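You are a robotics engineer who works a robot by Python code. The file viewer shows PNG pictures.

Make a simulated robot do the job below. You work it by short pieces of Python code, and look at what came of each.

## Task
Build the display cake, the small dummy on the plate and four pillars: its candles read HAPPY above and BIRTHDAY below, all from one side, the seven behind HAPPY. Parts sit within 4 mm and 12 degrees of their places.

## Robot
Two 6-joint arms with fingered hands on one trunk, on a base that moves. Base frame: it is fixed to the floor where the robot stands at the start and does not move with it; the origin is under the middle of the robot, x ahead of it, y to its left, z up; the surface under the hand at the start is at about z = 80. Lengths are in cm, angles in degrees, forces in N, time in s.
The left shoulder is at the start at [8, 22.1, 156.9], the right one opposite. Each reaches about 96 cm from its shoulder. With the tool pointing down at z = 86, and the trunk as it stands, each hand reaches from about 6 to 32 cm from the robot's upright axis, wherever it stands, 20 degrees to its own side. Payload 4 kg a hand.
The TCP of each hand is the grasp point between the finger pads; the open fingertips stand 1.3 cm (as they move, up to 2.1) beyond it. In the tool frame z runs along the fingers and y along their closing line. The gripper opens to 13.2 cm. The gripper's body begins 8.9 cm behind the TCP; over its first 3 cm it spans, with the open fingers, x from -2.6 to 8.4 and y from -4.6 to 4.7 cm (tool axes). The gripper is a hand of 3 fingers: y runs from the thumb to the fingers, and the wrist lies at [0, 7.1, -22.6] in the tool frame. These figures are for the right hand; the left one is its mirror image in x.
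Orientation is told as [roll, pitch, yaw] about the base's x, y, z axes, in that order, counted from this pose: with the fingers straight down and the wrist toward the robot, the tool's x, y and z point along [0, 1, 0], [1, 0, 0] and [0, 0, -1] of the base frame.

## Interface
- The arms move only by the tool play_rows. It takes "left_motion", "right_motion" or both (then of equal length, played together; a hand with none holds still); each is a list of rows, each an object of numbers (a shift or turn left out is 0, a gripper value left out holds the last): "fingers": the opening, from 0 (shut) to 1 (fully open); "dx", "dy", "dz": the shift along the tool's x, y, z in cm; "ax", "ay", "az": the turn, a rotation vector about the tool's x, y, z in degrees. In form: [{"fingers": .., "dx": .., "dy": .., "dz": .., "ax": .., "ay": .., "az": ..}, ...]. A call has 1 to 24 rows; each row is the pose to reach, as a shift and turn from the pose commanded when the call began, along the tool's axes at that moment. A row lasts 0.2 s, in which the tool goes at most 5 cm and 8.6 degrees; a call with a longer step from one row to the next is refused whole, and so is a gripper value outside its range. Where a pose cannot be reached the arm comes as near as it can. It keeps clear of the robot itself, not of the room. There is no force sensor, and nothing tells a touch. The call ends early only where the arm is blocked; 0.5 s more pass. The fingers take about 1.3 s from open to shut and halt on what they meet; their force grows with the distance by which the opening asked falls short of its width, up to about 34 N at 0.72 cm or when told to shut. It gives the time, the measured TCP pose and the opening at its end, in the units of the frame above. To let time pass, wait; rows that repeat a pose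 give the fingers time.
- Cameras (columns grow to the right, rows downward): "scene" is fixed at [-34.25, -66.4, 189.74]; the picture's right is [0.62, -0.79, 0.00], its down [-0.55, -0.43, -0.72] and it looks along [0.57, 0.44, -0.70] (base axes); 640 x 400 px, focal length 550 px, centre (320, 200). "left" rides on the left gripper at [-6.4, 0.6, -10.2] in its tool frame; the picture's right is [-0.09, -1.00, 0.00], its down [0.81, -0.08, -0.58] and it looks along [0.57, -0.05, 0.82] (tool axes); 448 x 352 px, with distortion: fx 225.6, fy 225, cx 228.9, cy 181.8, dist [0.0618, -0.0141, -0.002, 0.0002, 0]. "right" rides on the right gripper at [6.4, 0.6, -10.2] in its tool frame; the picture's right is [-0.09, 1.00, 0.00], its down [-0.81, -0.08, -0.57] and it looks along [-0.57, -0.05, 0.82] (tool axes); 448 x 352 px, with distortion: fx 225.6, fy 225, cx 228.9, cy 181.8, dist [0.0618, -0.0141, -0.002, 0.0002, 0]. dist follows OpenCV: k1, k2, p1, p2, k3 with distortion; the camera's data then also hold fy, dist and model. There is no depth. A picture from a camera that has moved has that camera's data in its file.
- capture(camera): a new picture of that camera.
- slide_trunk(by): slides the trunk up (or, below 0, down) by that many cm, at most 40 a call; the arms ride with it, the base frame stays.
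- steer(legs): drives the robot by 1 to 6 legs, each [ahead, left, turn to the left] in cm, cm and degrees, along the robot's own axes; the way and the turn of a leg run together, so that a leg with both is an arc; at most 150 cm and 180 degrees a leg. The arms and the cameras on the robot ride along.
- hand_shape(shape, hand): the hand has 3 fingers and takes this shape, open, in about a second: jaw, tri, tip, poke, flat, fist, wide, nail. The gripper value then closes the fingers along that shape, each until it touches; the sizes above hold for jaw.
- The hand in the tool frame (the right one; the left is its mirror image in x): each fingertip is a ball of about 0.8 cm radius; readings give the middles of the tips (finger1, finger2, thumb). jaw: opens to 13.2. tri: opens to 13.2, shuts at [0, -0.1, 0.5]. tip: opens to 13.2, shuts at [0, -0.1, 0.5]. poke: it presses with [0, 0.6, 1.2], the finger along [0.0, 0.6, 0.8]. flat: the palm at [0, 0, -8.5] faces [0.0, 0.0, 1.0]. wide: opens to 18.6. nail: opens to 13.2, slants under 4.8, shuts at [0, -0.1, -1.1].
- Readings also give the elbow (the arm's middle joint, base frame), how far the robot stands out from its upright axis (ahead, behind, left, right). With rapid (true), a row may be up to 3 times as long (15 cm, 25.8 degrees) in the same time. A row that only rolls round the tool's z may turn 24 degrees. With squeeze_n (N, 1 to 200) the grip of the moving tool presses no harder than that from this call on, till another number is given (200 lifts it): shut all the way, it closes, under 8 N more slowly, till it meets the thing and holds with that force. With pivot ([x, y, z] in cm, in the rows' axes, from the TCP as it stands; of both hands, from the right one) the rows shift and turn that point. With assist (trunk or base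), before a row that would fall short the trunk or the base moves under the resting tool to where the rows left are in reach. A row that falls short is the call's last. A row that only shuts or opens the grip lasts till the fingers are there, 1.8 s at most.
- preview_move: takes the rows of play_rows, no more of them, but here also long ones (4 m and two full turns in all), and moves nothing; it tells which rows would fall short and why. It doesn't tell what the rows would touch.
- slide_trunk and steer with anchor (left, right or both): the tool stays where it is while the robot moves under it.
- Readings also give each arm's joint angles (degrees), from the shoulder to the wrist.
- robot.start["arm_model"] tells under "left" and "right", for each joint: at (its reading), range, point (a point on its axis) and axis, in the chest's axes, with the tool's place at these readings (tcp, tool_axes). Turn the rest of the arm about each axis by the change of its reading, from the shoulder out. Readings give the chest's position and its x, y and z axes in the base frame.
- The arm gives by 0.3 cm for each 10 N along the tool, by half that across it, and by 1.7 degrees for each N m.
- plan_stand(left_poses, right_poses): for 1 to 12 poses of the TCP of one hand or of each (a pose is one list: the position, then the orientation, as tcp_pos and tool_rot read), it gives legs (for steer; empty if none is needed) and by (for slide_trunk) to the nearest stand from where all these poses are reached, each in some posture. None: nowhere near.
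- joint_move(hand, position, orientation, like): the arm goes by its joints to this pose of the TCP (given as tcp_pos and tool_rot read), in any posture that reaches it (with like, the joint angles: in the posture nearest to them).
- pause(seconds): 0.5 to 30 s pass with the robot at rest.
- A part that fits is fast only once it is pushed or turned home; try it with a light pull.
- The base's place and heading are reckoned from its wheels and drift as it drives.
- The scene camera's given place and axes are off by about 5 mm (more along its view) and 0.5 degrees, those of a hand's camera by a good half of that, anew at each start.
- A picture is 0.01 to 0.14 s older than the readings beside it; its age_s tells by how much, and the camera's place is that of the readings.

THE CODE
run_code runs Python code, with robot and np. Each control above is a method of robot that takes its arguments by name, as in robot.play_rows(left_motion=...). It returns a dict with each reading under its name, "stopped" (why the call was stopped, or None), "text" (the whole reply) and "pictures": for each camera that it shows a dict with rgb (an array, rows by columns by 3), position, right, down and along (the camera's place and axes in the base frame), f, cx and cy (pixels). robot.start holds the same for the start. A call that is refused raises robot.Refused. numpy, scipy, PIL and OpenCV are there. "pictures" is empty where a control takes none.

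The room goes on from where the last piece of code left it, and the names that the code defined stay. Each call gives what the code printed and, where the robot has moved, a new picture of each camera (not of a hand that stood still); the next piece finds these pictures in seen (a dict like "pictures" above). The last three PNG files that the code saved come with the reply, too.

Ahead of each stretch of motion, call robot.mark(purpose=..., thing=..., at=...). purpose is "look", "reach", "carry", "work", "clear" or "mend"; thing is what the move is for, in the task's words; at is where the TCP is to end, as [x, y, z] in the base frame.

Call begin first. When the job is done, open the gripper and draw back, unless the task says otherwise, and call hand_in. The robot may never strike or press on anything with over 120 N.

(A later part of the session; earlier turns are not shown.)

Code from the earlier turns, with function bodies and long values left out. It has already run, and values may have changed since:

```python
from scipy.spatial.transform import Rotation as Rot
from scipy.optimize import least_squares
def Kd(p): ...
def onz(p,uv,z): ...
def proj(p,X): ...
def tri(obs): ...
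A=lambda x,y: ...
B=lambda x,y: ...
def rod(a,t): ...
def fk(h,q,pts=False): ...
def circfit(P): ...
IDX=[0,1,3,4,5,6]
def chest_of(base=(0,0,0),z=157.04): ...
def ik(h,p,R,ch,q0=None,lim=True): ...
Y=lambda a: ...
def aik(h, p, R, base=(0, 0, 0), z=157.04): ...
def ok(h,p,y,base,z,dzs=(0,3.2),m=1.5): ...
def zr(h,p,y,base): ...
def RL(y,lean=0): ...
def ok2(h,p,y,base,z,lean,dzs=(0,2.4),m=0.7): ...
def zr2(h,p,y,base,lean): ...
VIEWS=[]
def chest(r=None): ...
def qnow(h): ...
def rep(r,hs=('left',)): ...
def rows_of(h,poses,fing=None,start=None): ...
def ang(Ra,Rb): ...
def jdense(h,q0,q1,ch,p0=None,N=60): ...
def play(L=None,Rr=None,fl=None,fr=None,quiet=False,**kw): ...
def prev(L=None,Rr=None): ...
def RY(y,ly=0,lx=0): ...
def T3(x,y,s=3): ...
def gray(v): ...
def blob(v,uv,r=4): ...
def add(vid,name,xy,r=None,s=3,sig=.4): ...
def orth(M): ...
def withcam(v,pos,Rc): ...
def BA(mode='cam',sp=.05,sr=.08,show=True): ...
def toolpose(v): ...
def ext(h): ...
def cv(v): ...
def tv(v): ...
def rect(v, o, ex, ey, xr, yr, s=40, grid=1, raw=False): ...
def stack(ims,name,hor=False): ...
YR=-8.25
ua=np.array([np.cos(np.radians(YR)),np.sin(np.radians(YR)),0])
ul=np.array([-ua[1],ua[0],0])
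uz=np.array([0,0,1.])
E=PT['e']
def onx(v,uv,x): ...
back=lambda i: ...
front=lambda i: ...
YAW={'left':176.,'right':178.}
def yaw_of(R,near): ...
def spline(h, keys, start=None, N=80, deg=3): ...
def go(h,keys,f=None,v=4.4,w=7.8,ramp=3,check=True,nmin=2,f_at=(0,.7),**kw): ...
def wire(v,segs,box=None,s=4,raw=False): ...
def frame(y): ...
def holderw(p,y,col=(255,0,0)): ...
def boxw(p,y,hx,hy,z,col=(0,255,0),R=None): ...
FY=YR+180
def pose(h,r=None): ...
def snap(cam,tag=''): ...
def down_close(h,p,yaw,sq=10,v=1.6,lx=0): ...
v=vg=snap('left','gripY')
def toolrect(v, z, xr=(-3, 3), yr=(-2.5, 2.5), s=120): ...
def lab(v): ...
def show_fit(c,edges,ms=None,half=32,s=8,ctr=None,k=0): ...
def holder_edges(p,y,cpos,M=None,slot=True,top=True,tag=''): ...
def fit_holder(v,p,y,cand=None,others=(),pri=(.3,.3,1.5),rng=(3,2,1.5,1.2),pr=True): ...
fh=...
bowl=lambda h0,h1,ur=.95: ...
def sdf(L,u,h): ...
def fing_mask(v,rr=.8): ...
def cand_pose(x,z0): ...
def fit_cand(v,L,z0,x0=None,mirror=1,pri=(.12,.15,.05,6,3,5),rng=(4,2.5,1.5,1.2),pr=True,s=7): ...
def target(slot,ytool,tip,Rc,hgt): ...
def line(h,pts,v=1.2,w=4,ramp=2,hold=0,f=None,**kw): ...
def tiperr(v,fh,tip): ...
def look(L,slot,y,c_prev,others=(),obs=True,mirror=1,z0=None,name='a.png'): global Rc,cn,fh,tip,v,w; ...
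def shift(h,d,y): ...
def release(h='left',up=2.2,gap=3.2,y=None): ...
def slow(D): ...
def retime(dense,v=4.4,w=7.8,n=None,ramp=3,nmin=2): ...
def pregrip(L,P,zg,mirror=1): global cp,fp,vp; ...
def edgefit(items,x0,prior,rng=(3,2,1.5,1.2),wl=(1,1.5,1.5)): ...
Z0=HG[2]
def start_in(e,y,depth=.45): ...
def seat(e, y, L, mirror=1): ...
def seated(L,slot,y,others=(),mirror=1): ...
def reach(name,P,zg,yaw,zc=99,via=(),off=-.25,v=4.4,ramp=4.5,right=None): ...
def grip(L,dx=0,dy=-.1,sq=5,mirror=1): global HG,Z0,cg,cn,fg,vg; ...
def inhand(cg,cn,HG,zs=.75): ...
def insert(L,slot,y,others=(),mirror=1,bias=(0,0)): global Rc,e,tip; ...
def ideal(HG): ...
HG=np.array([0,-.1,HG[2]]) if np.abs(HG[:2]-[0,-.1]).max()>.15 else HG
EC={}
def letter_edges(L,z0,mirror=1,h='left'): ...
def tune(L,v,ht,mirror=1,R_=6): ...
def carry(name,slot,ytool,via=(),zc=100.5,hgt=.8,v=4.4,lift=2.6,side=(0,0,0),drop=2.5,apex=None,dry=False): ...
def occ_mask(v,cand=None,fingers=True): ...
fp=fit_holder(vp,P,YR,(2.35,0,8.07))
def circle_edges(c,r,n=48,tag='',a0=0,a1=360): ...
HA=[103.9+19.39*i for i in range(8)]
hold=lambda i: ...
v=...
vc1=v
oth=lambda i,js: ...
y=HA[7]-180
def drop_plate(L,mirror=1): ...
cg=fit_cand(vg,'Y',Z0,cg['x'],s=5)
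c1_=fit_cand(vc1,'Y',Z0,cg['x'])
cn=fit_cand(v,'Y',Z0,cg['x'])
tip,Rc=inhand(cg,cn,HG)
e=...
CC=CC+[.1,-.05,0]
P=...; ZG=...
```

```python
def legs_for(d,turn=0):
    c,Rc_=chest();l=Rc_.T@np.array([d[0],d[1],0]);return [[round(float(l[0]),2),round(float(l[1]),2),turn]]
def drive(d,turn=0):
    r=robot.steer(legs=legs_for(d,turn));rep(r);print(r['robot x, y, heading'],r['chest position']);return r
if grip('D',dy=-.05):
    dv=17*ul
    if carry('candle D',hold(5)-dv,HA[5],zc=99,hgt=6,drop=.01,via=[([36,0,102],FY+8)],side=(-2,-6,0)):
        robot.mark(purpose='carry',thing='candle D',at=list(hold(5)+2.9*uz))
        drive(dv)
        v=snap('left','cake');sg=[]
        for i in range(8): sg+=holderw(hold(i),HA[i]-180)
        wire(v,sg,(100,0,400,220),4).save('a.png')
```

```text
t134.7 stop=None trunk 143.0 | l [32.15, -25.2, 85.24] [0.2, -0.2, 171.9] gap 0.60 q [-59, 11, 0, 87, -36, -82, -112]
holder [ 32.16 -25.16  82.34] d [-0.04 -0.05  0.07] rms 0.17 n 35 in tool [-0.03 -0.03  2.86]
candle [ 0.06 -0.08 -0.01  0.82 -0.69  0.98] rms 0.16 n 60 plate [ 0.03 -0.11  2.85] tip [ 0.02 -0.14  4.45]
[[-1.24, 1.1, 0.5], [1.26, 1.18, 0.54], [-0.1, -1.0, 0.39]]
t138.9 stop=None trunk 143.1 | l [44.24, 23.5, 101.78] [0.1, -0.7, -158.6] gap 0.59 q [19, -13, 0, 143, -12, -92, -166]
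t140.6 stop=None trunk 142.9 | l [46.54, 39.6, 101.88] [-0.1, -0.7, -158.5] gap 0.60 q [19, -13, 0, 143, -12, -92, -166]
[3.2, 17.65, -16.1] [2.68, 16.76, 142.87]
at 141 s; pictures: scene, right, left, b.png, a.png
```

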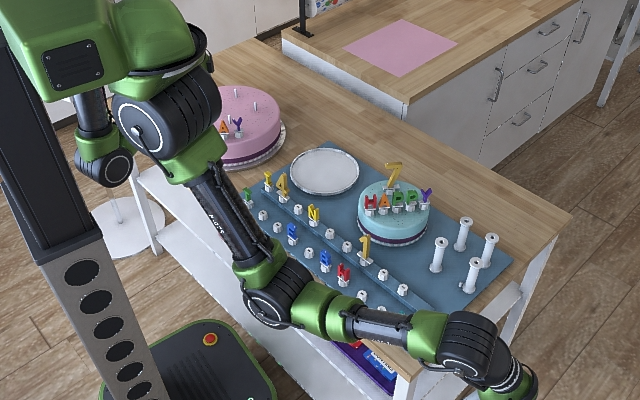

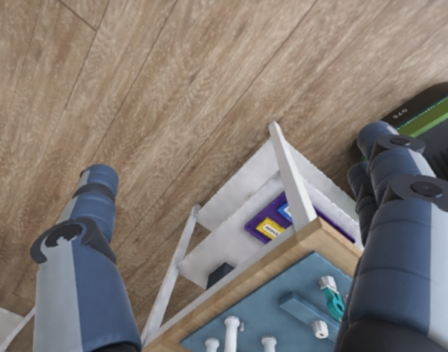

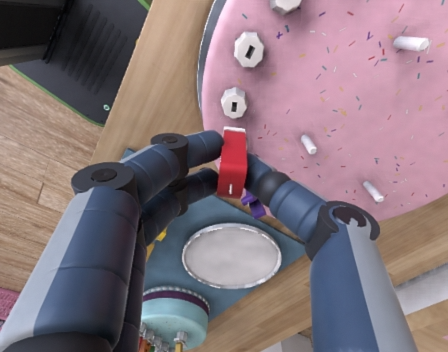

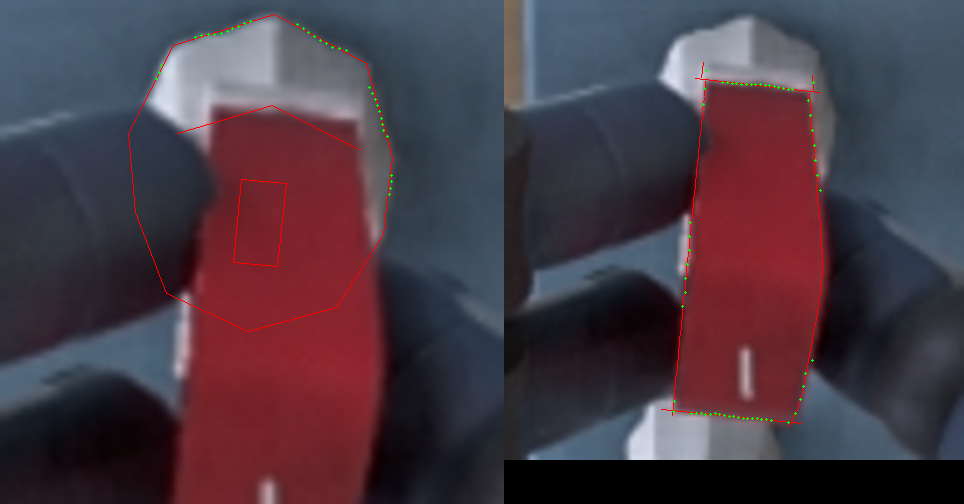

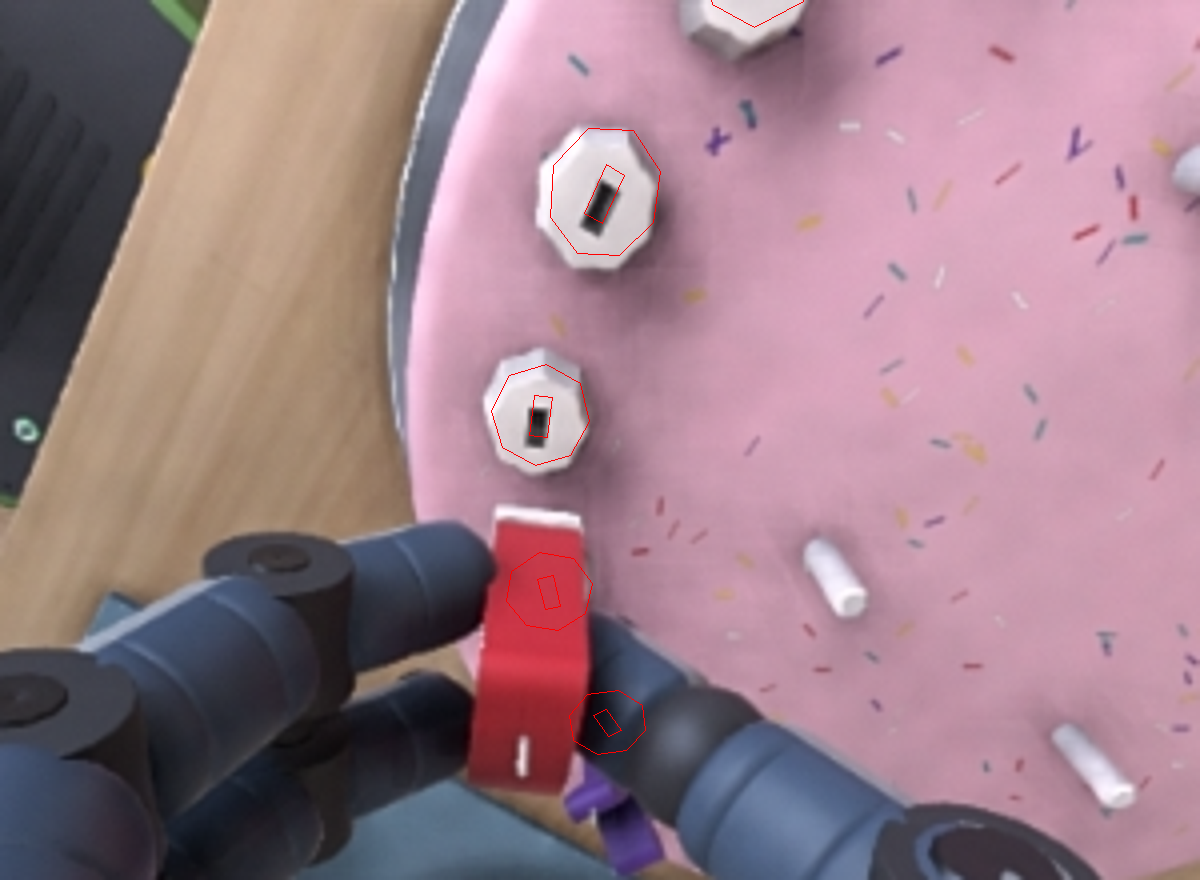

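```python
WOFF=np.zeros(3)
def reg(d):
    global CC,E,WOFF
    d=np.array([d[0],d[1],0]);CC=CC+d;E=E+d;WOFF=WOFF+d;print('map offset',WOFF)
def lower_and_look(L,i,js,mirror=1,first=True):
    global e,fh,cn,tip,Rc,v
    y=HA[i]-180
    v=snap('left','cake '+L);fh=fit_holder(v,hold(i),y,(1.45,Z0-4.5,Z0-.15),oth(i,js),pri=(.5,.5,1.5),rng=(5,3,2,1.2));reg(fh['p']-hold(i));v['woff']=WOFF.copy()
    cn=fit_cand(v,L,Z0,cg['x'],mirror,s=5);tip,Rc=inhand(cg,cn,HG)
    T=target(fh['p'],y+(180 if mirror==1 else 0),tip,Rc,.8)
    if ang(T[1],pose('left')[1])<2.5: T=(fh['p']+.8*uz-pose('left')[1]@tip,pose('left')[1])
    m=(np.r_[T[0][:2],T[0][2]+.45*(pose('left')[0][2]-T[0][2])],T[1])
    line('left',[m,T],v=2,ramp=2)
    e=look(L,hold(i),y,cn,oth(i,js),obs=False,mirror=mirror)
lower_and_look('D',5,[4])
```

```text
holder [46.68 39.92 91.2 ] d [ 0.02 -0.24 -0.15] rms 0.19 n 155 in tool [-0.21 -0.38 10.61]
map offset [ 0.02 -0.24  0.  ]
candle [ 0.07 -0.09 -0.02  1.67 -1.38  1.84] rms 0.14 n 59 plate [ 0.01 -0.16  2.84] tip [-0.03 -0.21  4.44]
t142.0 stop=None trunk 143.0 | l [46.63, 39.97, 96.46] [0.0, -0.8, -158.5] gap 0.60 q [19, -18, 0, 136, -12, -81, -164]
holder [46.61 39.8  91.2 ] d [-0.08 -0.11 -0.  ] rms 0.24 n 151 in tool [ 0.18 -0.04  5.22]
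candle [ 0.07 -0.1  -0.02  1.7  -1.4   1.25] rms 0.16 n 59 plate [ 0.01 -0.17  2.84] tip [-0.03 -0.22  4.44]
tip [-0.07 -0.2   4.4 ] tip-slot (right,away,up) [-0.25  0.16  0.82] lean [ 0.94 -0.72  0.28]
at 142 s; pictures: scene, right, left, a.png
```

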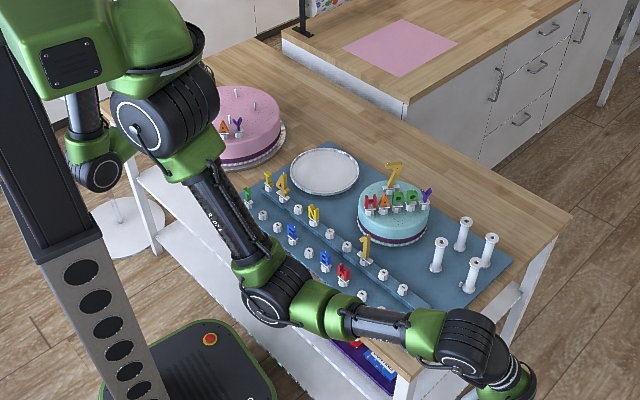

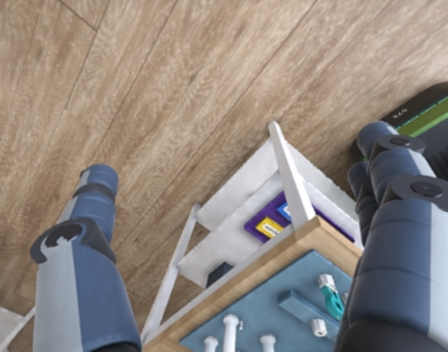

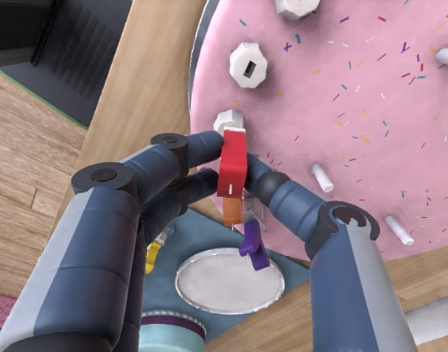

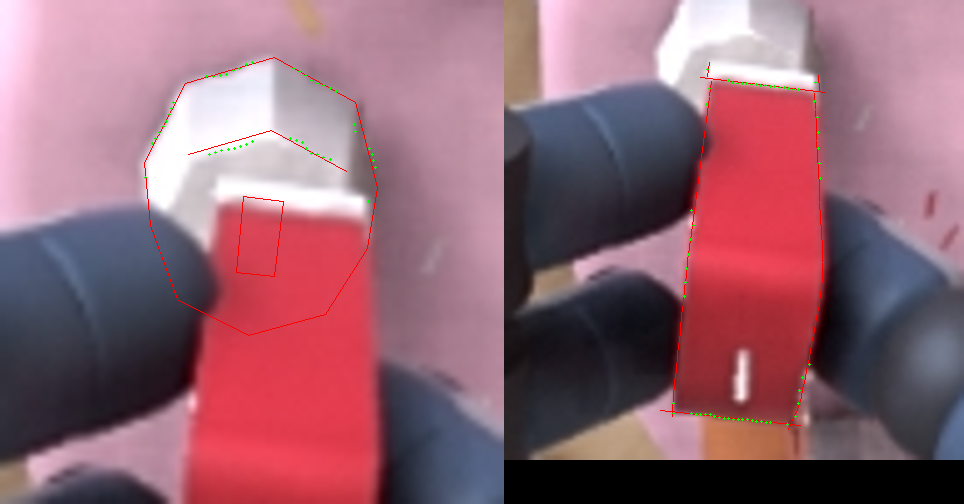

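```python
if insert('D',hold(5),HA[5]-180,oth(5,[4])):
    robot.mark(purpose='clear',thing='candle D',at=list(hold(5)+9*uz));release()
    P=front(6);ZG=2.9
    if reach('candle H',P,ZG,FY,zc=99,via=[([38,15,101],FY+10)],off=-.35):
        pregrip('H',P,ZG)
```

```text
e [-0.25  0.16  0.82]
t143.9 stop=None trunk 143.0 | l [46.62, 39.73, 95.09] [0.0, -0.7, -158.5] gap 0.59 q [18, -19, 0, 135, -12, -78, -162]
holder [46.69 39.86 91.2 ] d [ 0.01 -0.06  0.02] rms 0.24 n 157 in tool [-0.08 -0.21  3.83]
candle [ 0.06 -0.1  -0.03  1.82 -2.07  1.38] rms 0.16 n 62 plate [-0.02 -0.18  2.83] tip [-0.08 -0.23  4.43]
tip [-0.12 -0.21  4.39] tip-slot (right,away,up) [-0.04 -0.   -0.56] lean [ 1.14 -1.38  0.36]
seat [-0.06  0.05 -0.97]
t144.8 stop=None trunk 143.0 | l [46.68, 39.85, 94.09] [0.0, -0.8, -158.5] gap 0.59 q [19, -20, 0, 134, -12, -77, -162]
holder [46.69 39.91 91.2 ] d [ 0.   -0.01 -0.04] rms 0.27 n 161 in tool [-0.04 -0.13  2.85]
candle [ 0.07 -0.1  -0.03  1.6  -1.81  1.59] rms 0.16 n 59 plate [-0.01 -0.17  2.83] tip [-0.06 -0.21  4.43]
tip [-0.1  -0.19  4.39] tip-slot (right,away,up) [-0.07  0.04 -1.54] lean [ 0.79 -1.13  0.45]
SEATED
t151.3 stop=None trunk 142.9 | l [32.69, -19.37, 85.18] [0.0, 0.1, 171.8] gap 3.34 q [-64, 28, 0, 62, -39, -79, -104]
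holder [ 33.12 -19.29  82.34] d [ 0.02 -0.04 -0.06] rms 0.14 n 37 in tool [-0.1  -0.44  2.81]
candle [-0.09 -0.47  0.01  0.36  0.23  0.25] rms 0.18 n 109 plate [-0.08 -0.48  2.82] tip [-0.08 -0.49  4.42]
at 151 s; pictures: scene, left, b.png, a.png
```

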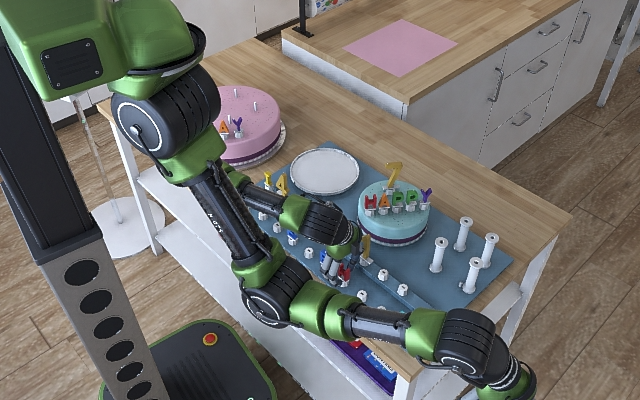

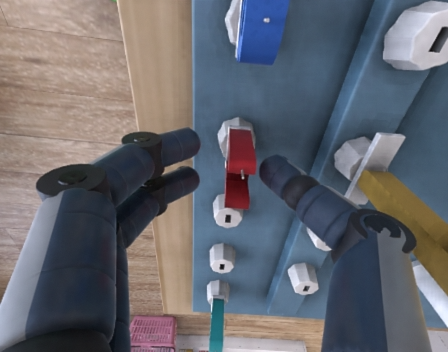

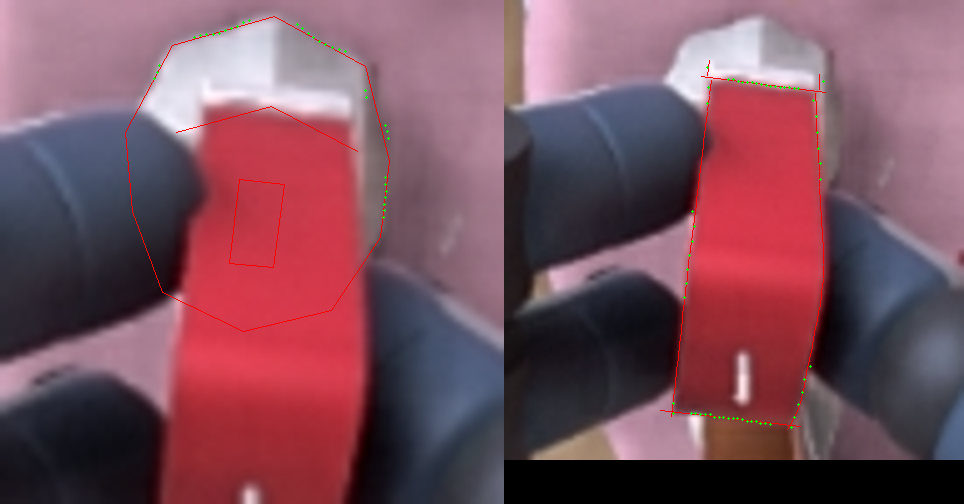

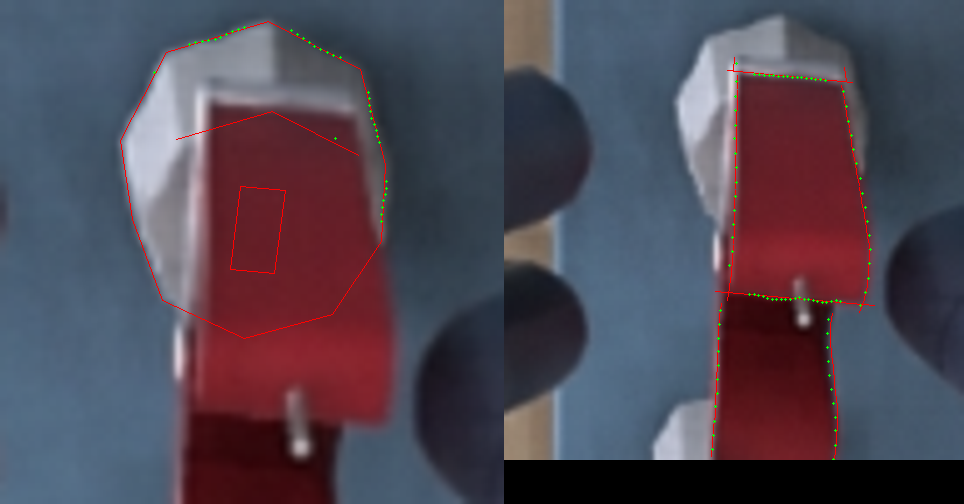

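```python
if grip('H',dy=-.1):
    dv=15*ul-3*ua
    if carry('candle H',hold(4)-dv,HA[4],zc=100,hgt=6.6,drop=.01,via=[([37,5,103],FY)],side=(-3,-6,0)):
        robot.mark(purpose='carry',thing='candle H',at=list(hold(4)+2.9*uz))
        drive(dv)
        lower_and_look('H',4,[3])
```

```text
t153.4 stop=None trunk 142.9 | l [33.06, -19.28, 85.45] [0.0, 0.1, 171.8] gap 1.03 q [-64, 28, 0, 62, -39, -78, -104]
holder [ 33.12 -19.25  82.34] d [ 0.    0.04 -0.01] rms 0.16 n 38 in tool [-0.03 -0.1   3.01]
candle [-0.03 -0.13 -0.02  0.05 -0.04  0.64] rms 0.17 n 85 plate [-0.03 -0.13  2.99] tip [-0.03 -0.13  4.59]
[[-1.15, 1.07, 0.51], [1.21, 1.12, 0.43], [0.06, -1.38, 0.3]]
t158.2 stop=None trunk 142.9 | l [46.65, 28.89, 102.46] [-0.1, 0.1, -178.1] gap 0.84 q [-2, -12, 0, 143, -13, -92, -165]
t160.5 stop=None trunk 143.0 | l [45.82, 43.64, 102.39] [-0.1, 0.1, -178.0] gap 0.84 q [-2, -12, 0, 143, -13, -92, -165]
[1.52, 32.5, -16.3] [1.72, 32.04, 143.03]
holder [45.84 43.88 91.2 ] d [-0.   -0.28 -0.16] rms 0.18 n 155 in tool [-0.21 -0.1  11.12]
map offset [ 0.02 -0.52  0.  ]
candle [-0.05 -0.18 -0.01  0.79 -0.69  0.99] rms 0.16 n 89 plate [-0.08 -0.21  3.  ] tip [-0.1  -0.23  4.6 ]
t162.0 stop=None trunk 143.0 | l [45.7, 43.93, 96.72] [-0.1, 0.1, -178.0] gap 0.85 q [-2, -18, 0, 136, -13, -81, -162]
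holder [45.98 43.86 91.2 ] d [ 0.13 -0.02  0.05] rms 0.22 n 163 in tool [ 0.02 -0.26  5.41]
candle [-0.05 -0.2  -0.01  1.   -0.59 -0.14] rms 0.18 n 88 plate [-0.07 -0.24  3.  ] tip [-0.09 -0.27  4.6 ]
tip [-0.09 -0.26  4.57] tip-slot (right,away,up) [-0.11  0.    0.84] lean [ 1.06 -0.65 -0.66]
at 162 s; pictures: scene, right, left, b.png, a.png
```

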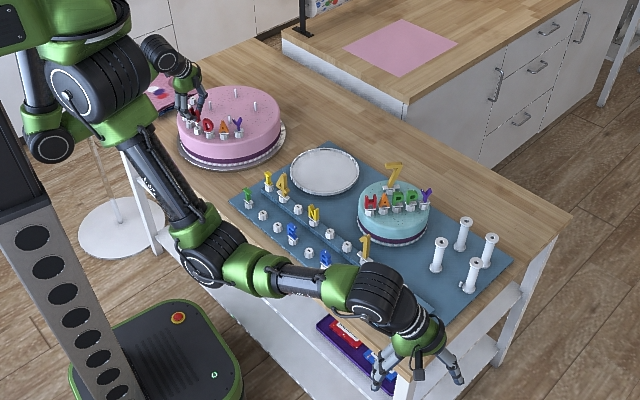

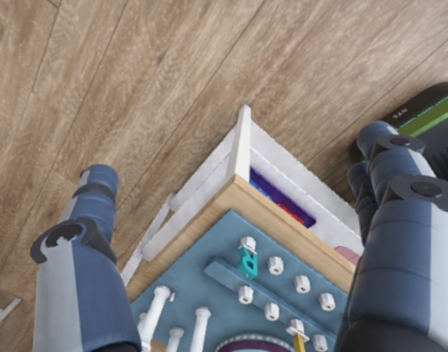

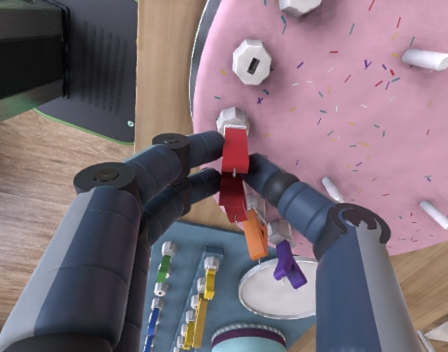

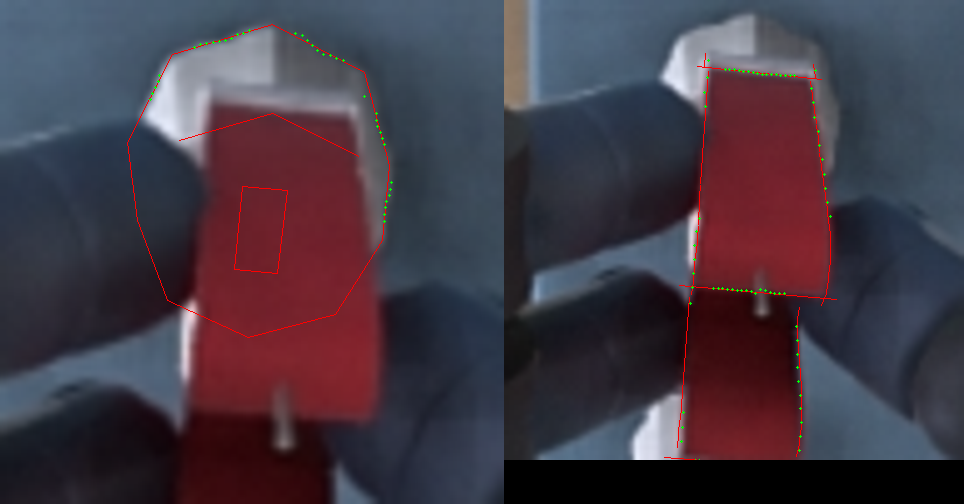

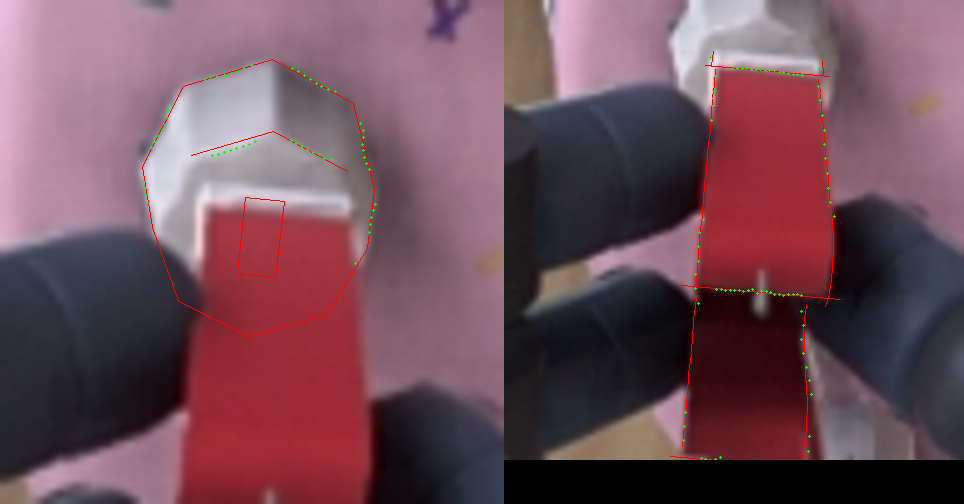

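```python
good=insert('H',hold(4),HA[4]-180,oth(4,[3]))
b0=np.array([1.52+0,32.3]);ch0=chest()[0];print(ch0)
bnow=ch0[:2]-rod([0,0,1],-16.3)[:2,:2]@[.64,0];print(bnow)
def mm(p,y,base,z,lean,dzs):
    q=[aik('left',p+dz*uz,RL(y,lean),base,z+.4) for dz in dzs]
    if any(x is None for x in q): return '     -     '
    return '%3d/%3d/%4d'%(min(x[2] for x in q),max(x[4] for x in q),q[0][5])
for d in(-18,-22,-26,-38,-41,-44):
    b=bnow+(d*ul+3*ua)[:2];base=(b[0],b[1],-16.3);print(d,np.round(b,1))
    for z in(146,149,152,155):
        print('  ',z,'B',mm(front(5)+2.9*uz,YR,base,z,0,(0,2.5)),mm(hold(0)+2.9*uz,HA[0]-180,base,z,0,(0,5)),'| R',mm(front(9)+2.9*uz,YR,base,z,0,(0,2.5)),mm(hold(2)+2.9*uz,HA[2]-180,base,z,0,(0,4)),
          '| I',mm(back(0)+4.5*uz,FY,base,z,0,(0,8)),mm(hold(1)+4.5*uz,HA[1],base,z,0,(0,6)),'| T',mm(front(0)+4.5*uz,FY,base,z,0,(0,8)),mm(hold(3)+4.5*uz,HA[3],base,z,0,(0,6)))
```

```text
e [-0.11  0.    0.84]
t164.0 stop=None trunk 143.0 | l [45.66, 43.7, 95.34] [-0.1, 0.1, -178.0] gap 0.92 q [-2, -18, 0, 134, -13, -78, -161]
holder [45.86 43.86 91.2 ] d [ 0.02 -0.02 -0.03] rms 0.26 n 167 in tool [-0.17 -0.26  4.04]
candle [-0.04 -0.15 -0.02  2.03 -1.47 -0.11] rms 0.18 n 89 plate [-0.11 -0.24  2.99] tip [-0.15 -0.3   4.58]
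tip [-0.15 -0.29  4.55] tip-slot (right,away,up) [ 0.02  0.03 -0.51] lean [ 2.1  -1.55 -0.67]
seat [-0.07  0.09 -1.02]
t165.2 stop=None trunk 143.0 | l [45.81, 43.83, 94.38] [-0.1, 0.0, -178.0] gap 0.92 q [-2, -19, 0, 133, -13, -76, -161]
holder [45.89 43.86 91.2 ] d [ 0.05 -0.02 -0.11] rms 0.27 n 163 in tool [-0.06 -0.11  3.14]
candle [-0.05 -0.14 -0.03  0.06 -0.12  0.21] rms 0.19 n 88 plate [-0.05 -0.14  2.98] tip [-0.05 -0.15  4.58]
tip [-0.05 -0.14  4.55] tip-slot (right,away,up) [ 0.    0.03 -1.41] lean [ 0.09 -0.17 -0.48]
SEATED
[  1.76  32.08 142.98]
[ 1.15 32.26]
-18 [ 1.5 14. ]
   146 B  58/112/ -57  95/103/ 106 | R      -      102/128/  77 | I 114/ 76/ 151 101/117/ -97 | T 119/ 74/ 140 122/ 95/-131
   149 B  50/107/ -54  90/100/ 103 | R      -       98/125/  73 | I 109/ 71/ 149  97/113/ -94 | T 113/ 69/ 137 118/ 91/-129
   152 B  40/102/ -50  86/ 96/ 100 | R      -       93/121/  69 | I 104/ 66/ 147  93/110/ -91 | T 108/ 64/ 135 114/ 86/-126
   155 B      -       81/ 92/  97 | R      -       88/117/  66 | I  98/ 62/ 145  88/106/ -87 | T 102/ 60/ 132 109/ 82/-123
-22 [ 1.  10.1]
   146 B  68/116/ -56  90/100/ 109 | R      -       98/125/  80 | I 116/ 74/ 159  95/118/ -94 | T 121/ 70/ 150 118/ 98/-127
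   149 B  61/111/ -53  86/ 96/ 106 | R      -       94/121/  76 | I 111/ 69/ 158  91/114/ -90 | T 115/ 64/ 148 114/ 93/-125
   152 B  53/106/ -50  81/ 93/ 103 | R      -       89/118/  73 | I 106/ 64/ 156  87/111/ -87 | T 110/ 60/ 146 110/ 89/-122
   155 B  43/101/ -46  76/ 89/  99 | R      -       84/114/  70 | I 100/ 59/ 155  82/107/ -84 | T 104/ 55/ 143 105/ 84/-119
-26 [0.4 6.1]
   146 B  75/119/ -55  85/ 97/ 111 | R      -       93/121/  82 | I 117/ 73/ 169  89/118/ -90 | T 122/ 66/ 163 113/ 99/-124
   149 B  69/115/ -52  81/ 93/ 108 | R      -       89/118/  79 | I 112/ 67/ 168  84/115/ -87 | T 116/ 61/ 162 109/ 95/-121
   152 B  62/110/ -49  76/ 89/ 105 | R      -       84/114/  76 | I 107/ 62/ 167  80/111/ -84 | T 111/ 56/ 160 105/ 91/-118
   155 B  54/105/ -46  70/ 85/ 101 | R      -       79/110/  72 | I 101/ 57/ 166  75/108/ -80 | T 105/ 51/ 159 100/ 87/-115
-38 [-1.3 -5.8]
   146 B  92/128/ -45  63/ 85/ 113 | R  43/106/ -56  74/110/  86 | I 116/ 74/-160  61/115/ -78 | T 121/ 69/-151  95/100/-115
   149 B  86/124/ -42  57/ 81/ 110 | R  30/100/ -51  69/107/  83 | I 111/ 69/-159  55/111/ -75 | T 115/ 64/-149  91/ 97/-112
   152 B  80/119/ -40  51/ 77/ 106 | R      -       64/103/  80 | I 106/ 64/-157  49/108/ -71 | T 110/ 59/-147  86/ 93/-109
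   155 B  73/114/ -37  42/ 73/ 102 | R      -       57/ 99/  76 | I 100/ 59/-156  40/103/ -67 | T 104/ 54/-145  81/ 89/-106
-41 [-1.8 -8.7]
   146 B  94/130/ -41  55/ 81/ 113 | R  53/110/ -57  68/107/  86 | I 115/ 76/-154  50/113/ -74 | T 120/ 72/-143  89/100/-113
   149 B  89/126/ -39  49/ 77/ 109 | R  44/105/ -53  63/104/  83 | I 110/ 71/-152  44/109/ -70 | T 114/ 67/-141  85/ 96/-110
   152 B  83/121/ -36  40/ 73/ 105 | R  32/ 99/ -49  56/100/  79 | I 104/ 66/-150  34/105/ -66 | T 109/ 63/-138  81/ 93/-107
   155 B  77/116/ -34  27/ 68/  99 | R      -       49/ 96/  76 | I  99/ 61/-148      -      | T 103/ 58/-136  75/ 89/-104
-44 [ -2.2 -11.7]
   146 B  97/132/ -37  45/ 77/ 112 | R  61/113/ -57  60/104/  86 | I 113/ 77/-148  36/109/ -69 | T 118/ 76/-137  83/ 99/-111
   149 B  92/127/ -34  36/ 73/ 107 | R  54/108/ -54  54/100/  82 | I 108/ 72/-146  24/105/ -64 | T 113/ 71/-134  79/ 95/-108
   152 B  86/123/ -32      -      | R  45/103/ -50  47/ 96/  79 | I 103/ 67/-144      -      | T 107/ 66/-132  74/ 92/-105
   155 B  79/118/ -30      -      | R  31/ 97/ -45  38/ 92/  74 | I  97/ 63/-142      -      | T 101/ 62/-129  68/ 88/-101
at 165 s; pictures: scene, left, b.png
```

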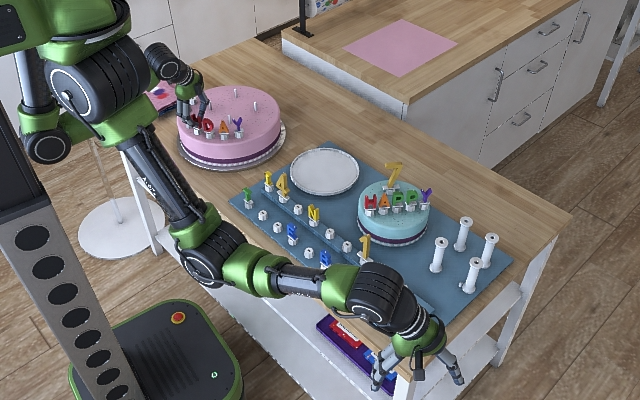

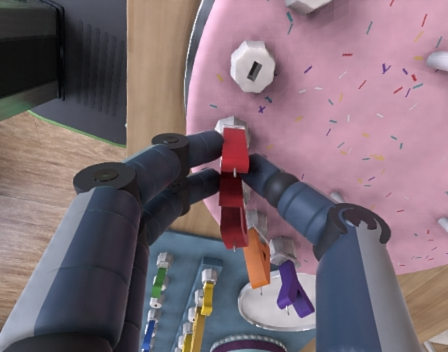

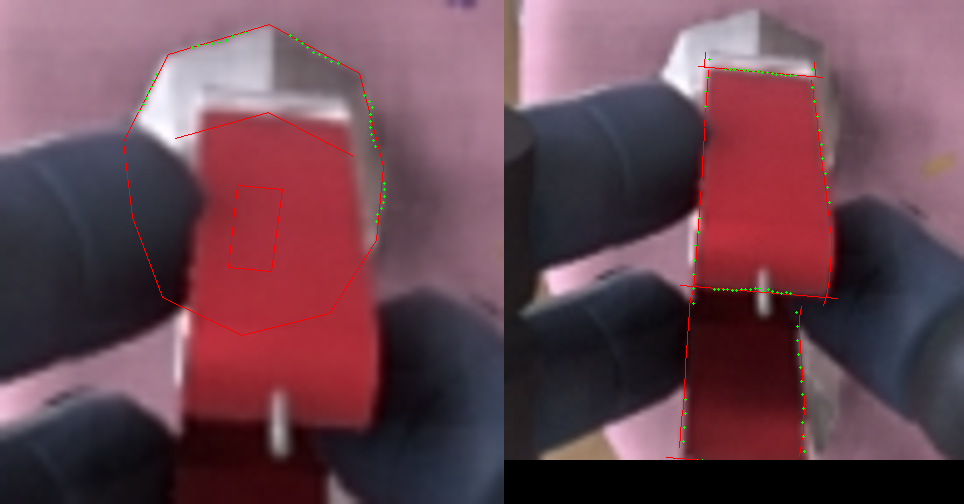

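```python
robot.mark(purpose='clear',thing='candle H',at=list(hold(4)+9.5*uz));release()
r=robot.slide_trunk(by=6.7);rep(r)
robot.mark(purpose='reach',thing='candle B',at=list(front(5)+2.9*uz))
drive(-18*ul+3*ua)
def calib_chest(h='left'):
    # chest pose that makes my arm model agree with the measured TCP
    c,Rc_=chest();p,R=fk(h,qnow(h));return c+(pose(h)[0]-(c+Rc_@p)),Rc_
def leanpath(h,D,lim=108,soft=4.5,step=3):
    ch=chest();ch=(ch[0]-[0,0,.3],ch[1]);c,Rc_=ch;q=qnow(h);out=[];Q=[]
    idx=list(range(0,len(D)-1,step))+[len(D)-1]
    for i in idx:
        p,R=D[i];q,e_=ik(h,p,R,ch,q,lim=False);qq=q.copy()
        if abs(q[5])>lim:
            qq[5]=np.sign(q[5])*(lim+soft*np.tanh((abs(q[5])-lim)/soft))
            def f(x):
                z=qq.copy();z[[0,1,3]]=x;return c+Rc_@fk(h,z)[0]-p
            qq[[0,1,3]]=least_squares(f,qq[[0,1,3]],bounds=([-150,-100,12],[150,150,160])).x;R=Rc_@fk(h,qq)[1]
        out.append((p,R));Q.append(qq)
    return out,np.array(Q)
def runpath(keys,name,purpose,v=4.4,ramp=5,dry=False,lim=108,f=None):
    D,Q=leanpath('left',spline('left',keys,N=180),lim=lim);X=retime(D,v=v,ramp=ramp)
    t=prev(L=X)['text']
    if dry or not t.startswith('every row'):
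        print(t[:300]);print(len(X));print(np.array([np.r_[p,np.degrees(np.arccos(-R[2,2]))] for p,R in X[::2]]));print(Q[::6][:,IDX].round(0));return None
    robot.mark(purpose=purpose,thing=name,at=list(keys[-1][0]))
    r=play(L=X,fl=f);YAW['left']=keys[-1][1];return r
NY=YR+360;P=front(5);ZG=2.92;p0,_=pose('left');y0=yaw_of(pose('left')[1],YAW['left']);G=P+ZG*uz-.3*ua
keysB=[([42,15,104],y0+40),([37,-2,102],y0+130),(G+[-1.5,1,13],NY),(G+7*uz-.5*ua,NY),(G+3.5*uz,NY),(G,NY)]
runpath(keysB,'candle B','reach',dry=True)
```

```text
t167.6 stop=None trunk 149.8 | l [45.81, 43.76, 100.99] [-0.1, 0.1, -178.0] gap 3.12 q [-2, -19, 0, 133, -13, -76, -161]
t170.1 stop=None trunk 149.7 | l [46.08, 26.07, 100.94] [0.0, 0.1, -177.9] gap 3.12 q [-2, -19, 0, 133, -13, -76, -161]
[1.81, 14.49, -15.8] [2.13, 14.36, 149.67]
every row is in reach
left fingertips at the last pose, as now bent (base frame): [[35.9, -14.9, 84.7], [36.2, -12.5, 84.7], [31.2, -13.0, 84.9]]
35
[[ 46.01  25.86 100.99   0.1 ]
 [ 45.41  24.22 101.41   0.08]
 [ 44.29  21.1  102.08   0.06]
 [ 43.01  17.4  102.63   0.11]
 [ 41.44  12.73 102.96   7.68]
 [ 40.02   8.37 102.88  19.34]
 [ 39.11   5.55 102.64  28.08]
 [ 38.47   3.6  102.39  34.59]
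 [ 37.95   2.   102.14  39.33]
 [ 37.46   0.57 101.88  42.12]
 [ 36.96  -0.87 101.6   42.71]
 [ 36.39  -2.46 101.25  40.89]
 [ 35.66  -4.39 100.77  36.54]
 [ 34.62  -7.02  99.93  28.99]
 [ 33.17 -10.73  97.92  17.1 ]
 [ 33.19 -13.17  92.07   3.3 ]
 [ 33.66 -13.35  86.97   0.  ]
 [ 33.68 -13.35  85.26   0.  ]]
[[  -2.  -18.  133.  -13.  -77. -161.]
 [ -34.   -7.  126.  -46. -112. -103.]
 [ -45.  -10.  127.  -33. -112.  -50.]
 [ -41.   -6.  121.   14. -112.   20.]
 [ -42.    4.  109.   32. -112.   52.]
 [ -45.   11.   97.   36. -112.   63.]
 [ -46.   17.   86.   37. -112.   66.]
 [ -46.   21.   77.   36. -112.   64.]
 [ -46.   24.   67.   34. -111.   61.]
 [ -46.   27.   59.   33. -108.   58.]
 [ -46.   29.   49.   32. -102.   54.]]
at 170 s; pictures: scene, right, left
```

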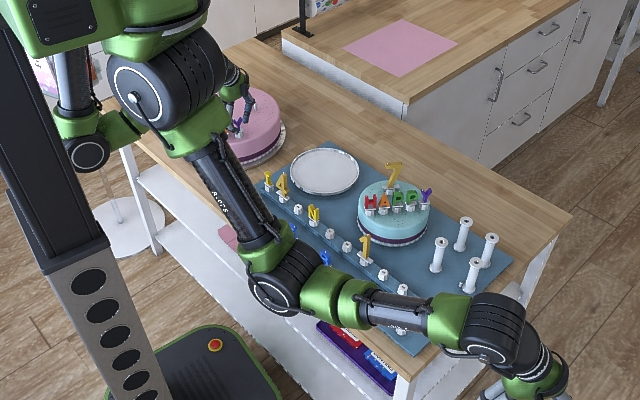

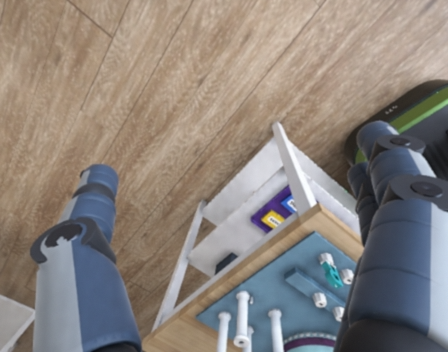

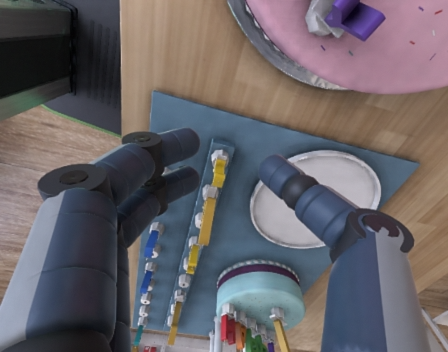

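```python
v=snap('left','rack');f_=fit_holder(v,back(2),YR,None,[(back(0),YR),(back(1),YR),(back(4),YR),(front(2),YR)],pri=(.4,.4,.3),rng=(3,2,1.5,1.2))
stack([f_['im']],'c.png');reg(f_['p']-back(2));v['woff']=WOFF.copy()
P=front(5);ZG=2.05;G=P+ZG*uz-.15*ua
keysB=[([42,15,104],y0+40),([37,-2,102],y0+130),(G+[-1.5,1,14],NY),(G+8*uz-.5*ua,NY),(G+4*uz,NY),(G,NY)]
if runpath(keysB,'candle B','reach'):
    pregrip('B',P,ZG,mirror=-1);tune('B',vp,fp['t'],-1);drop_plate('B',-1)
```

```text
holder [44.15  4.18 83.94] d [0.08 0.25 0.07] rms 0.27 n 142 in tool [21.72  2.77 16.99]
map offset [ 0.09 -0.27  0.  ]
t178.1 stop=None trunk 149.7 | l [33.88, -13.08, 84.32] [0.0, 0.3, -8.1] gap 3.13 q [-46, 28, 0, 49, 32, -101, 54]
holder [ 33.98 -12.99  82.34] d [-0.07  0.16 -0.04] rms 0.19 n 45 in tool [0.08 0.1  1.97]
candle [ 0.07  0.09 -0.03  0.21 -2.11  0.08] rms 0.24 n 117 plate [0.01 0.09 1.95] tip [-0.05  0.08  3.55]
 edge u-1.35 h0.04 du 0.15 g 15.6; edge u-1.08 h0.84 du -0.08 g 23.5; edge u1.16 h4.33 du 0.09 g 43.3;
at 178 s; pictures: scene, left, c.png, a.png
```

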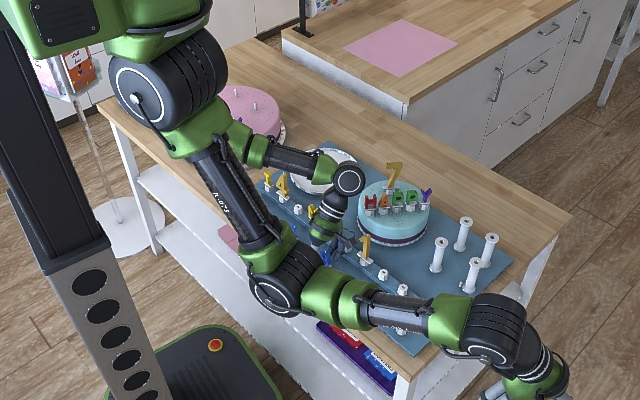

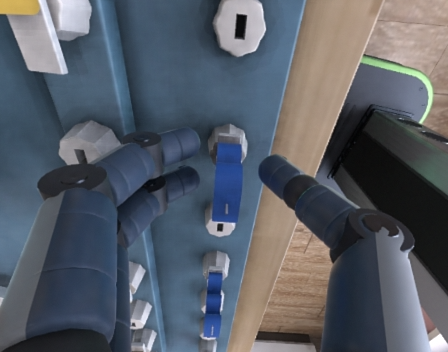

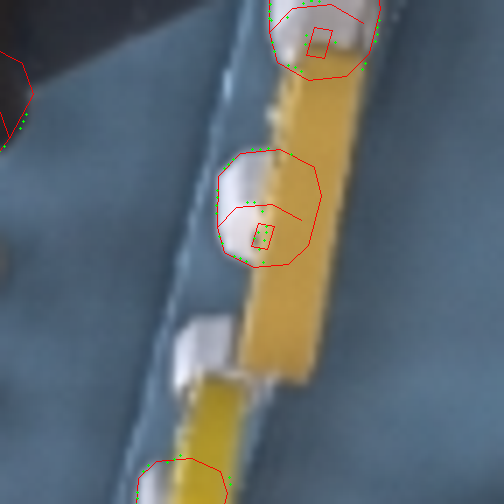

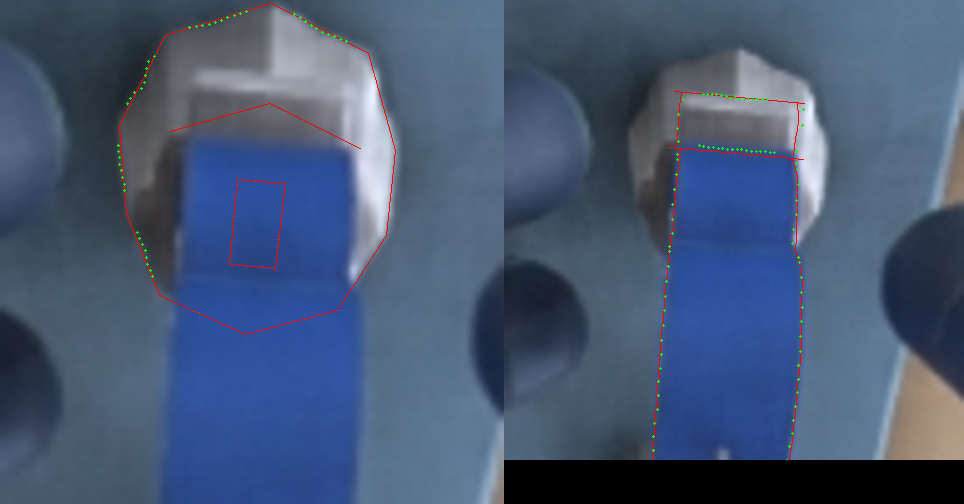

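```python
def carry2(name,slot,ytool,via,hgt=1.0,lift=2.4,drop=2.5,dry=False,zc=103):
    p0,_=pose('left');y0=yaw_of(pose('left')[1],YAW['left'])
    tp_,Rc_=inhand(cg,cg,HG);T,Rt=target(slot,ytool,tp_,Rc_,hgt)
    e_=Rot.from_matrix(Y(ytool).T@Rt).as_euler('YXZ',degrees=True);kk=(ytool-e_[2],e_[0],e_[1])
    keys=[(p0+lift*uz,y0),(p0+2*lift*uz,y0),(np.r_[p0[:2]+[0,1],zc-4],y0)]+list(via)+[(np.r_[T[:2],max(zc,T[2]+3*drop)],*kk),(T+2*drop*uz,*kk),(T+drop*uz,*kk),(T,*kk)]
    return runpath(keys,name,'carry',dry=dry)
def look2(L,i,js,mirror=1):
    global e
    v_=snap('left','cake '+L);f_=fit_holder(v_,hold(i),HA[i]-180,(1.45,Z0-4.5,Z0-.15),oth(i,js),pri=(.5,.5,1.5),rng=(5,3,2,1.2),pr=False);VIEWS.pop()
    print('first',f_['p']-hold(i));e=look(L,f_['p'],HA[i]-180,cg,[(q+f_['p']-hold(i),yq) for q,yq in oth(i,js)],obs=False,mirror=mirror);v['woff']=WOFF+f_['p']-hold(i)
    return f_['p'],[(q+f_['p']-hold(i),yq) for q,yq in oth(i,js)]
if grip('B',mirror=-1,dy=-.08):
    if carry2('candle B',hold(0),HA[0]+180,[([37,15,104],NY-20),([46,45,105],HA[0]+190)]):
        sl,ot=look2('B',0,[1],-1)
```

```text
t180.2 stop=None trunk 149.7 | l [34.07, -13.0, 84.47] [0.0, 0.2, -8.1] gap 0.65 q [-46, 28, 0, 49, 32, -101, 53]
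holder [ 33.92 -12.95  82.34] d [-0.06  0.04  0.02] rms 0.14 n 30 in tool [ 0.09 -0.06  2.08]
candle [ 0.09 -0.16 -0.05 -1.11 -1.32 -2.15] rms 0.18 n 77 plate [ 0.05 -0.13  2.02] tip [ 0.01 -0.1   3.62]
[[-1.2, 1.13, 0.49], [1.19, 1.07, 0.57], [-0.03, -1.31, 0.4]]
t188.0 stop=None trunk 149.8 | l [55.96, 56.71, 95.88] [0.5, 1.1, -77.9] gap 0.58 q [37, 10, 0, 94, -40, -95, -106]
first [-0.15  0.1   0.  ]
holder [55.52 57.01 91.2 ] d [-0.   -0.   -0.31] rms 0.25 n 181 in tool [-0.31 -0.28  4.72]
candle [ 0.03 -0.16 -0.05 -0.5  -1.57 -2.9 ] rms 0.17 n 75 plate [-0.01 -0.15  2.02] tip [-0.06 -0.13  3.62]
tip [ 0.02 -0.12  3.63] tip-slot (right,away,up) [-0.31  0.19  1.09] lean [ 0.57  0.2  -0.76]
at 188 s; pictures: scene, left, b.png, a.png
```

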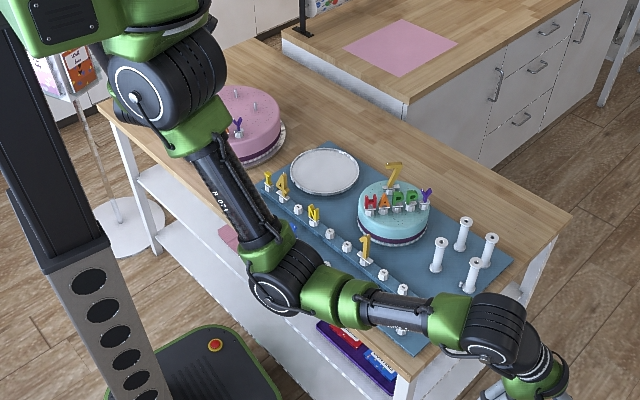

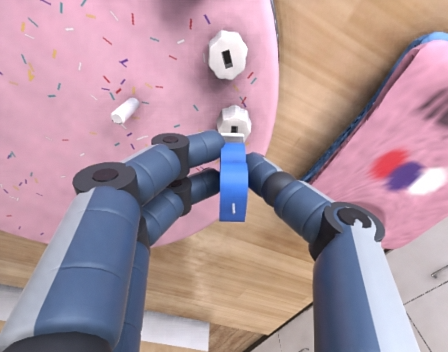

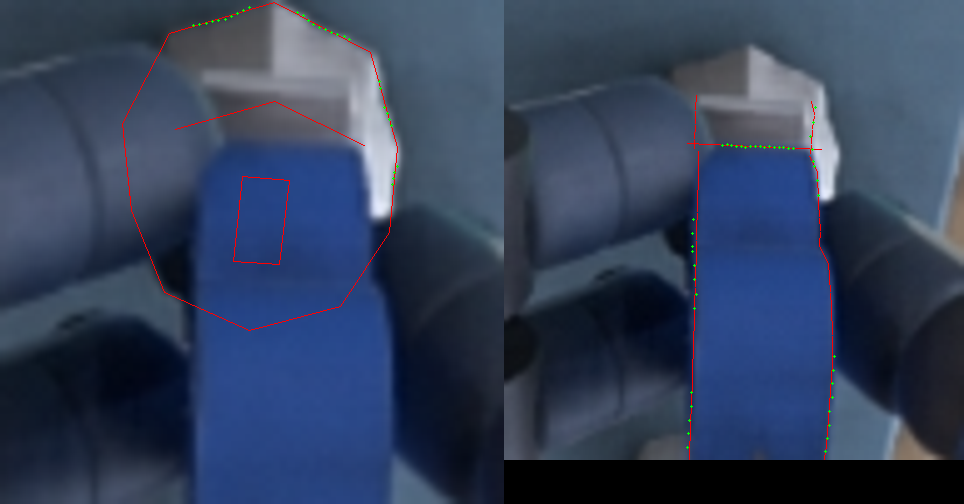

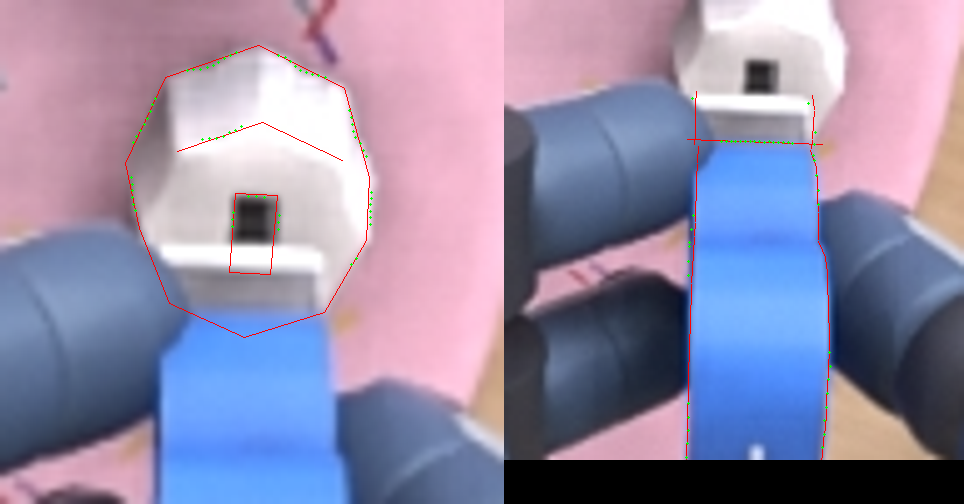

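```python
if insert('B',sl,HA[0]-180,ot,mirror=-1):
    robot.mark(purpose='clear',thing='candle B',at=list(hold(0)+11*uz));release()
    p0,_=pose('left');y0=yaw_of(pose('left')[1],YAW['left'])
    runpath([(p0+4*uz,y0),(p0+8*uz,y0),(p0+[-6,-3,10],y0+5)],'candle B','clear',ramp=3)
    robot.mark(purpose='reach',thing='candle R',at=list(front(9)+3.7*uz))
    drive(-22*ul)
    v=snap('left','after drive');sg=[]
    for i in range(8): sg+=holderw(hold(i),HA[i]-180)
    for i in range(4): sg+=holderw(back(i),YR)+holderw(front(i),YR)
    wire(v,sg,None,3).save('a.png')
```

```text
e [-0.31  0.19  1.09]
t189.8 stop=None trunk 149.8 | l [55.52, 56.86, 94.42] [0.4, 1.1, -77.8] gap 0.58 q [38, 10, 0, 93, -40, -93, -105]
holder [55.46 56.99 91.2 ] d [-0.06 -0.01 -0.27] rms 0.26 n 178 in tool [-0.04 -0.11  3.16]
candle [ 0.04 -0.17 -0.06 -0.23 -2.16 -2.81] rms 0.13 n 76 plate [-0.02 -0.16  2.02] tip [-0.08 -0.15  3.62]
tip [-0.   -0.15  3.62] tip-slot (right,away,up) [-0.04 -0.04 -0.46] lean [ 0.85 -0.43 -0.71]
seat [ 0.01 -0.03 -1.07]
t190.8 stop=None trunk 149.8 | l [55.64, 56.82, 93.39] [0.4, 1.1, -77.8] gap 0.57 q [37, 9, 0, 91, -40, -92, -104]
holder [55.53 57.01 91.2 ] d [ 0.02  0.   -0.09] rms 0.28 n 177 in tool [-0.01 -0.16  2.17]
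candle [ 0.04 -0.17 -0.06  0.03 -1.71 -2.93] rms 0.14 n 74 plate [-0.01 -0.17  2.02] tip [-0.05 -0.17  3.61]
tip [ 0.02 -0.16  3.62] tip-slot (right,away,up) [-0.05 -0.03 -1.45] lean [ 1.12  0.04 -0.62]
SEATED
t194.1 stop=None trunk 149.8 | l [49.59, 53.77, 103.44] [0.0, 0.2, -73.0] gap 2.98 q [37, 4, 0, 115, -43, -110, -112]
t196.4 stop=None trunk 149.7 | l [46.5, 32.44, 103.49] [0.0, 0.3, -73.0] gap 3.00 q [37, 4, 0, 115, -43, -110, -113]
[-0.91, -6.58, -15.8] [-0.92, -7.29, 149.72]
at 196 s; pictures: scene, right, left, b.png, a.png
```

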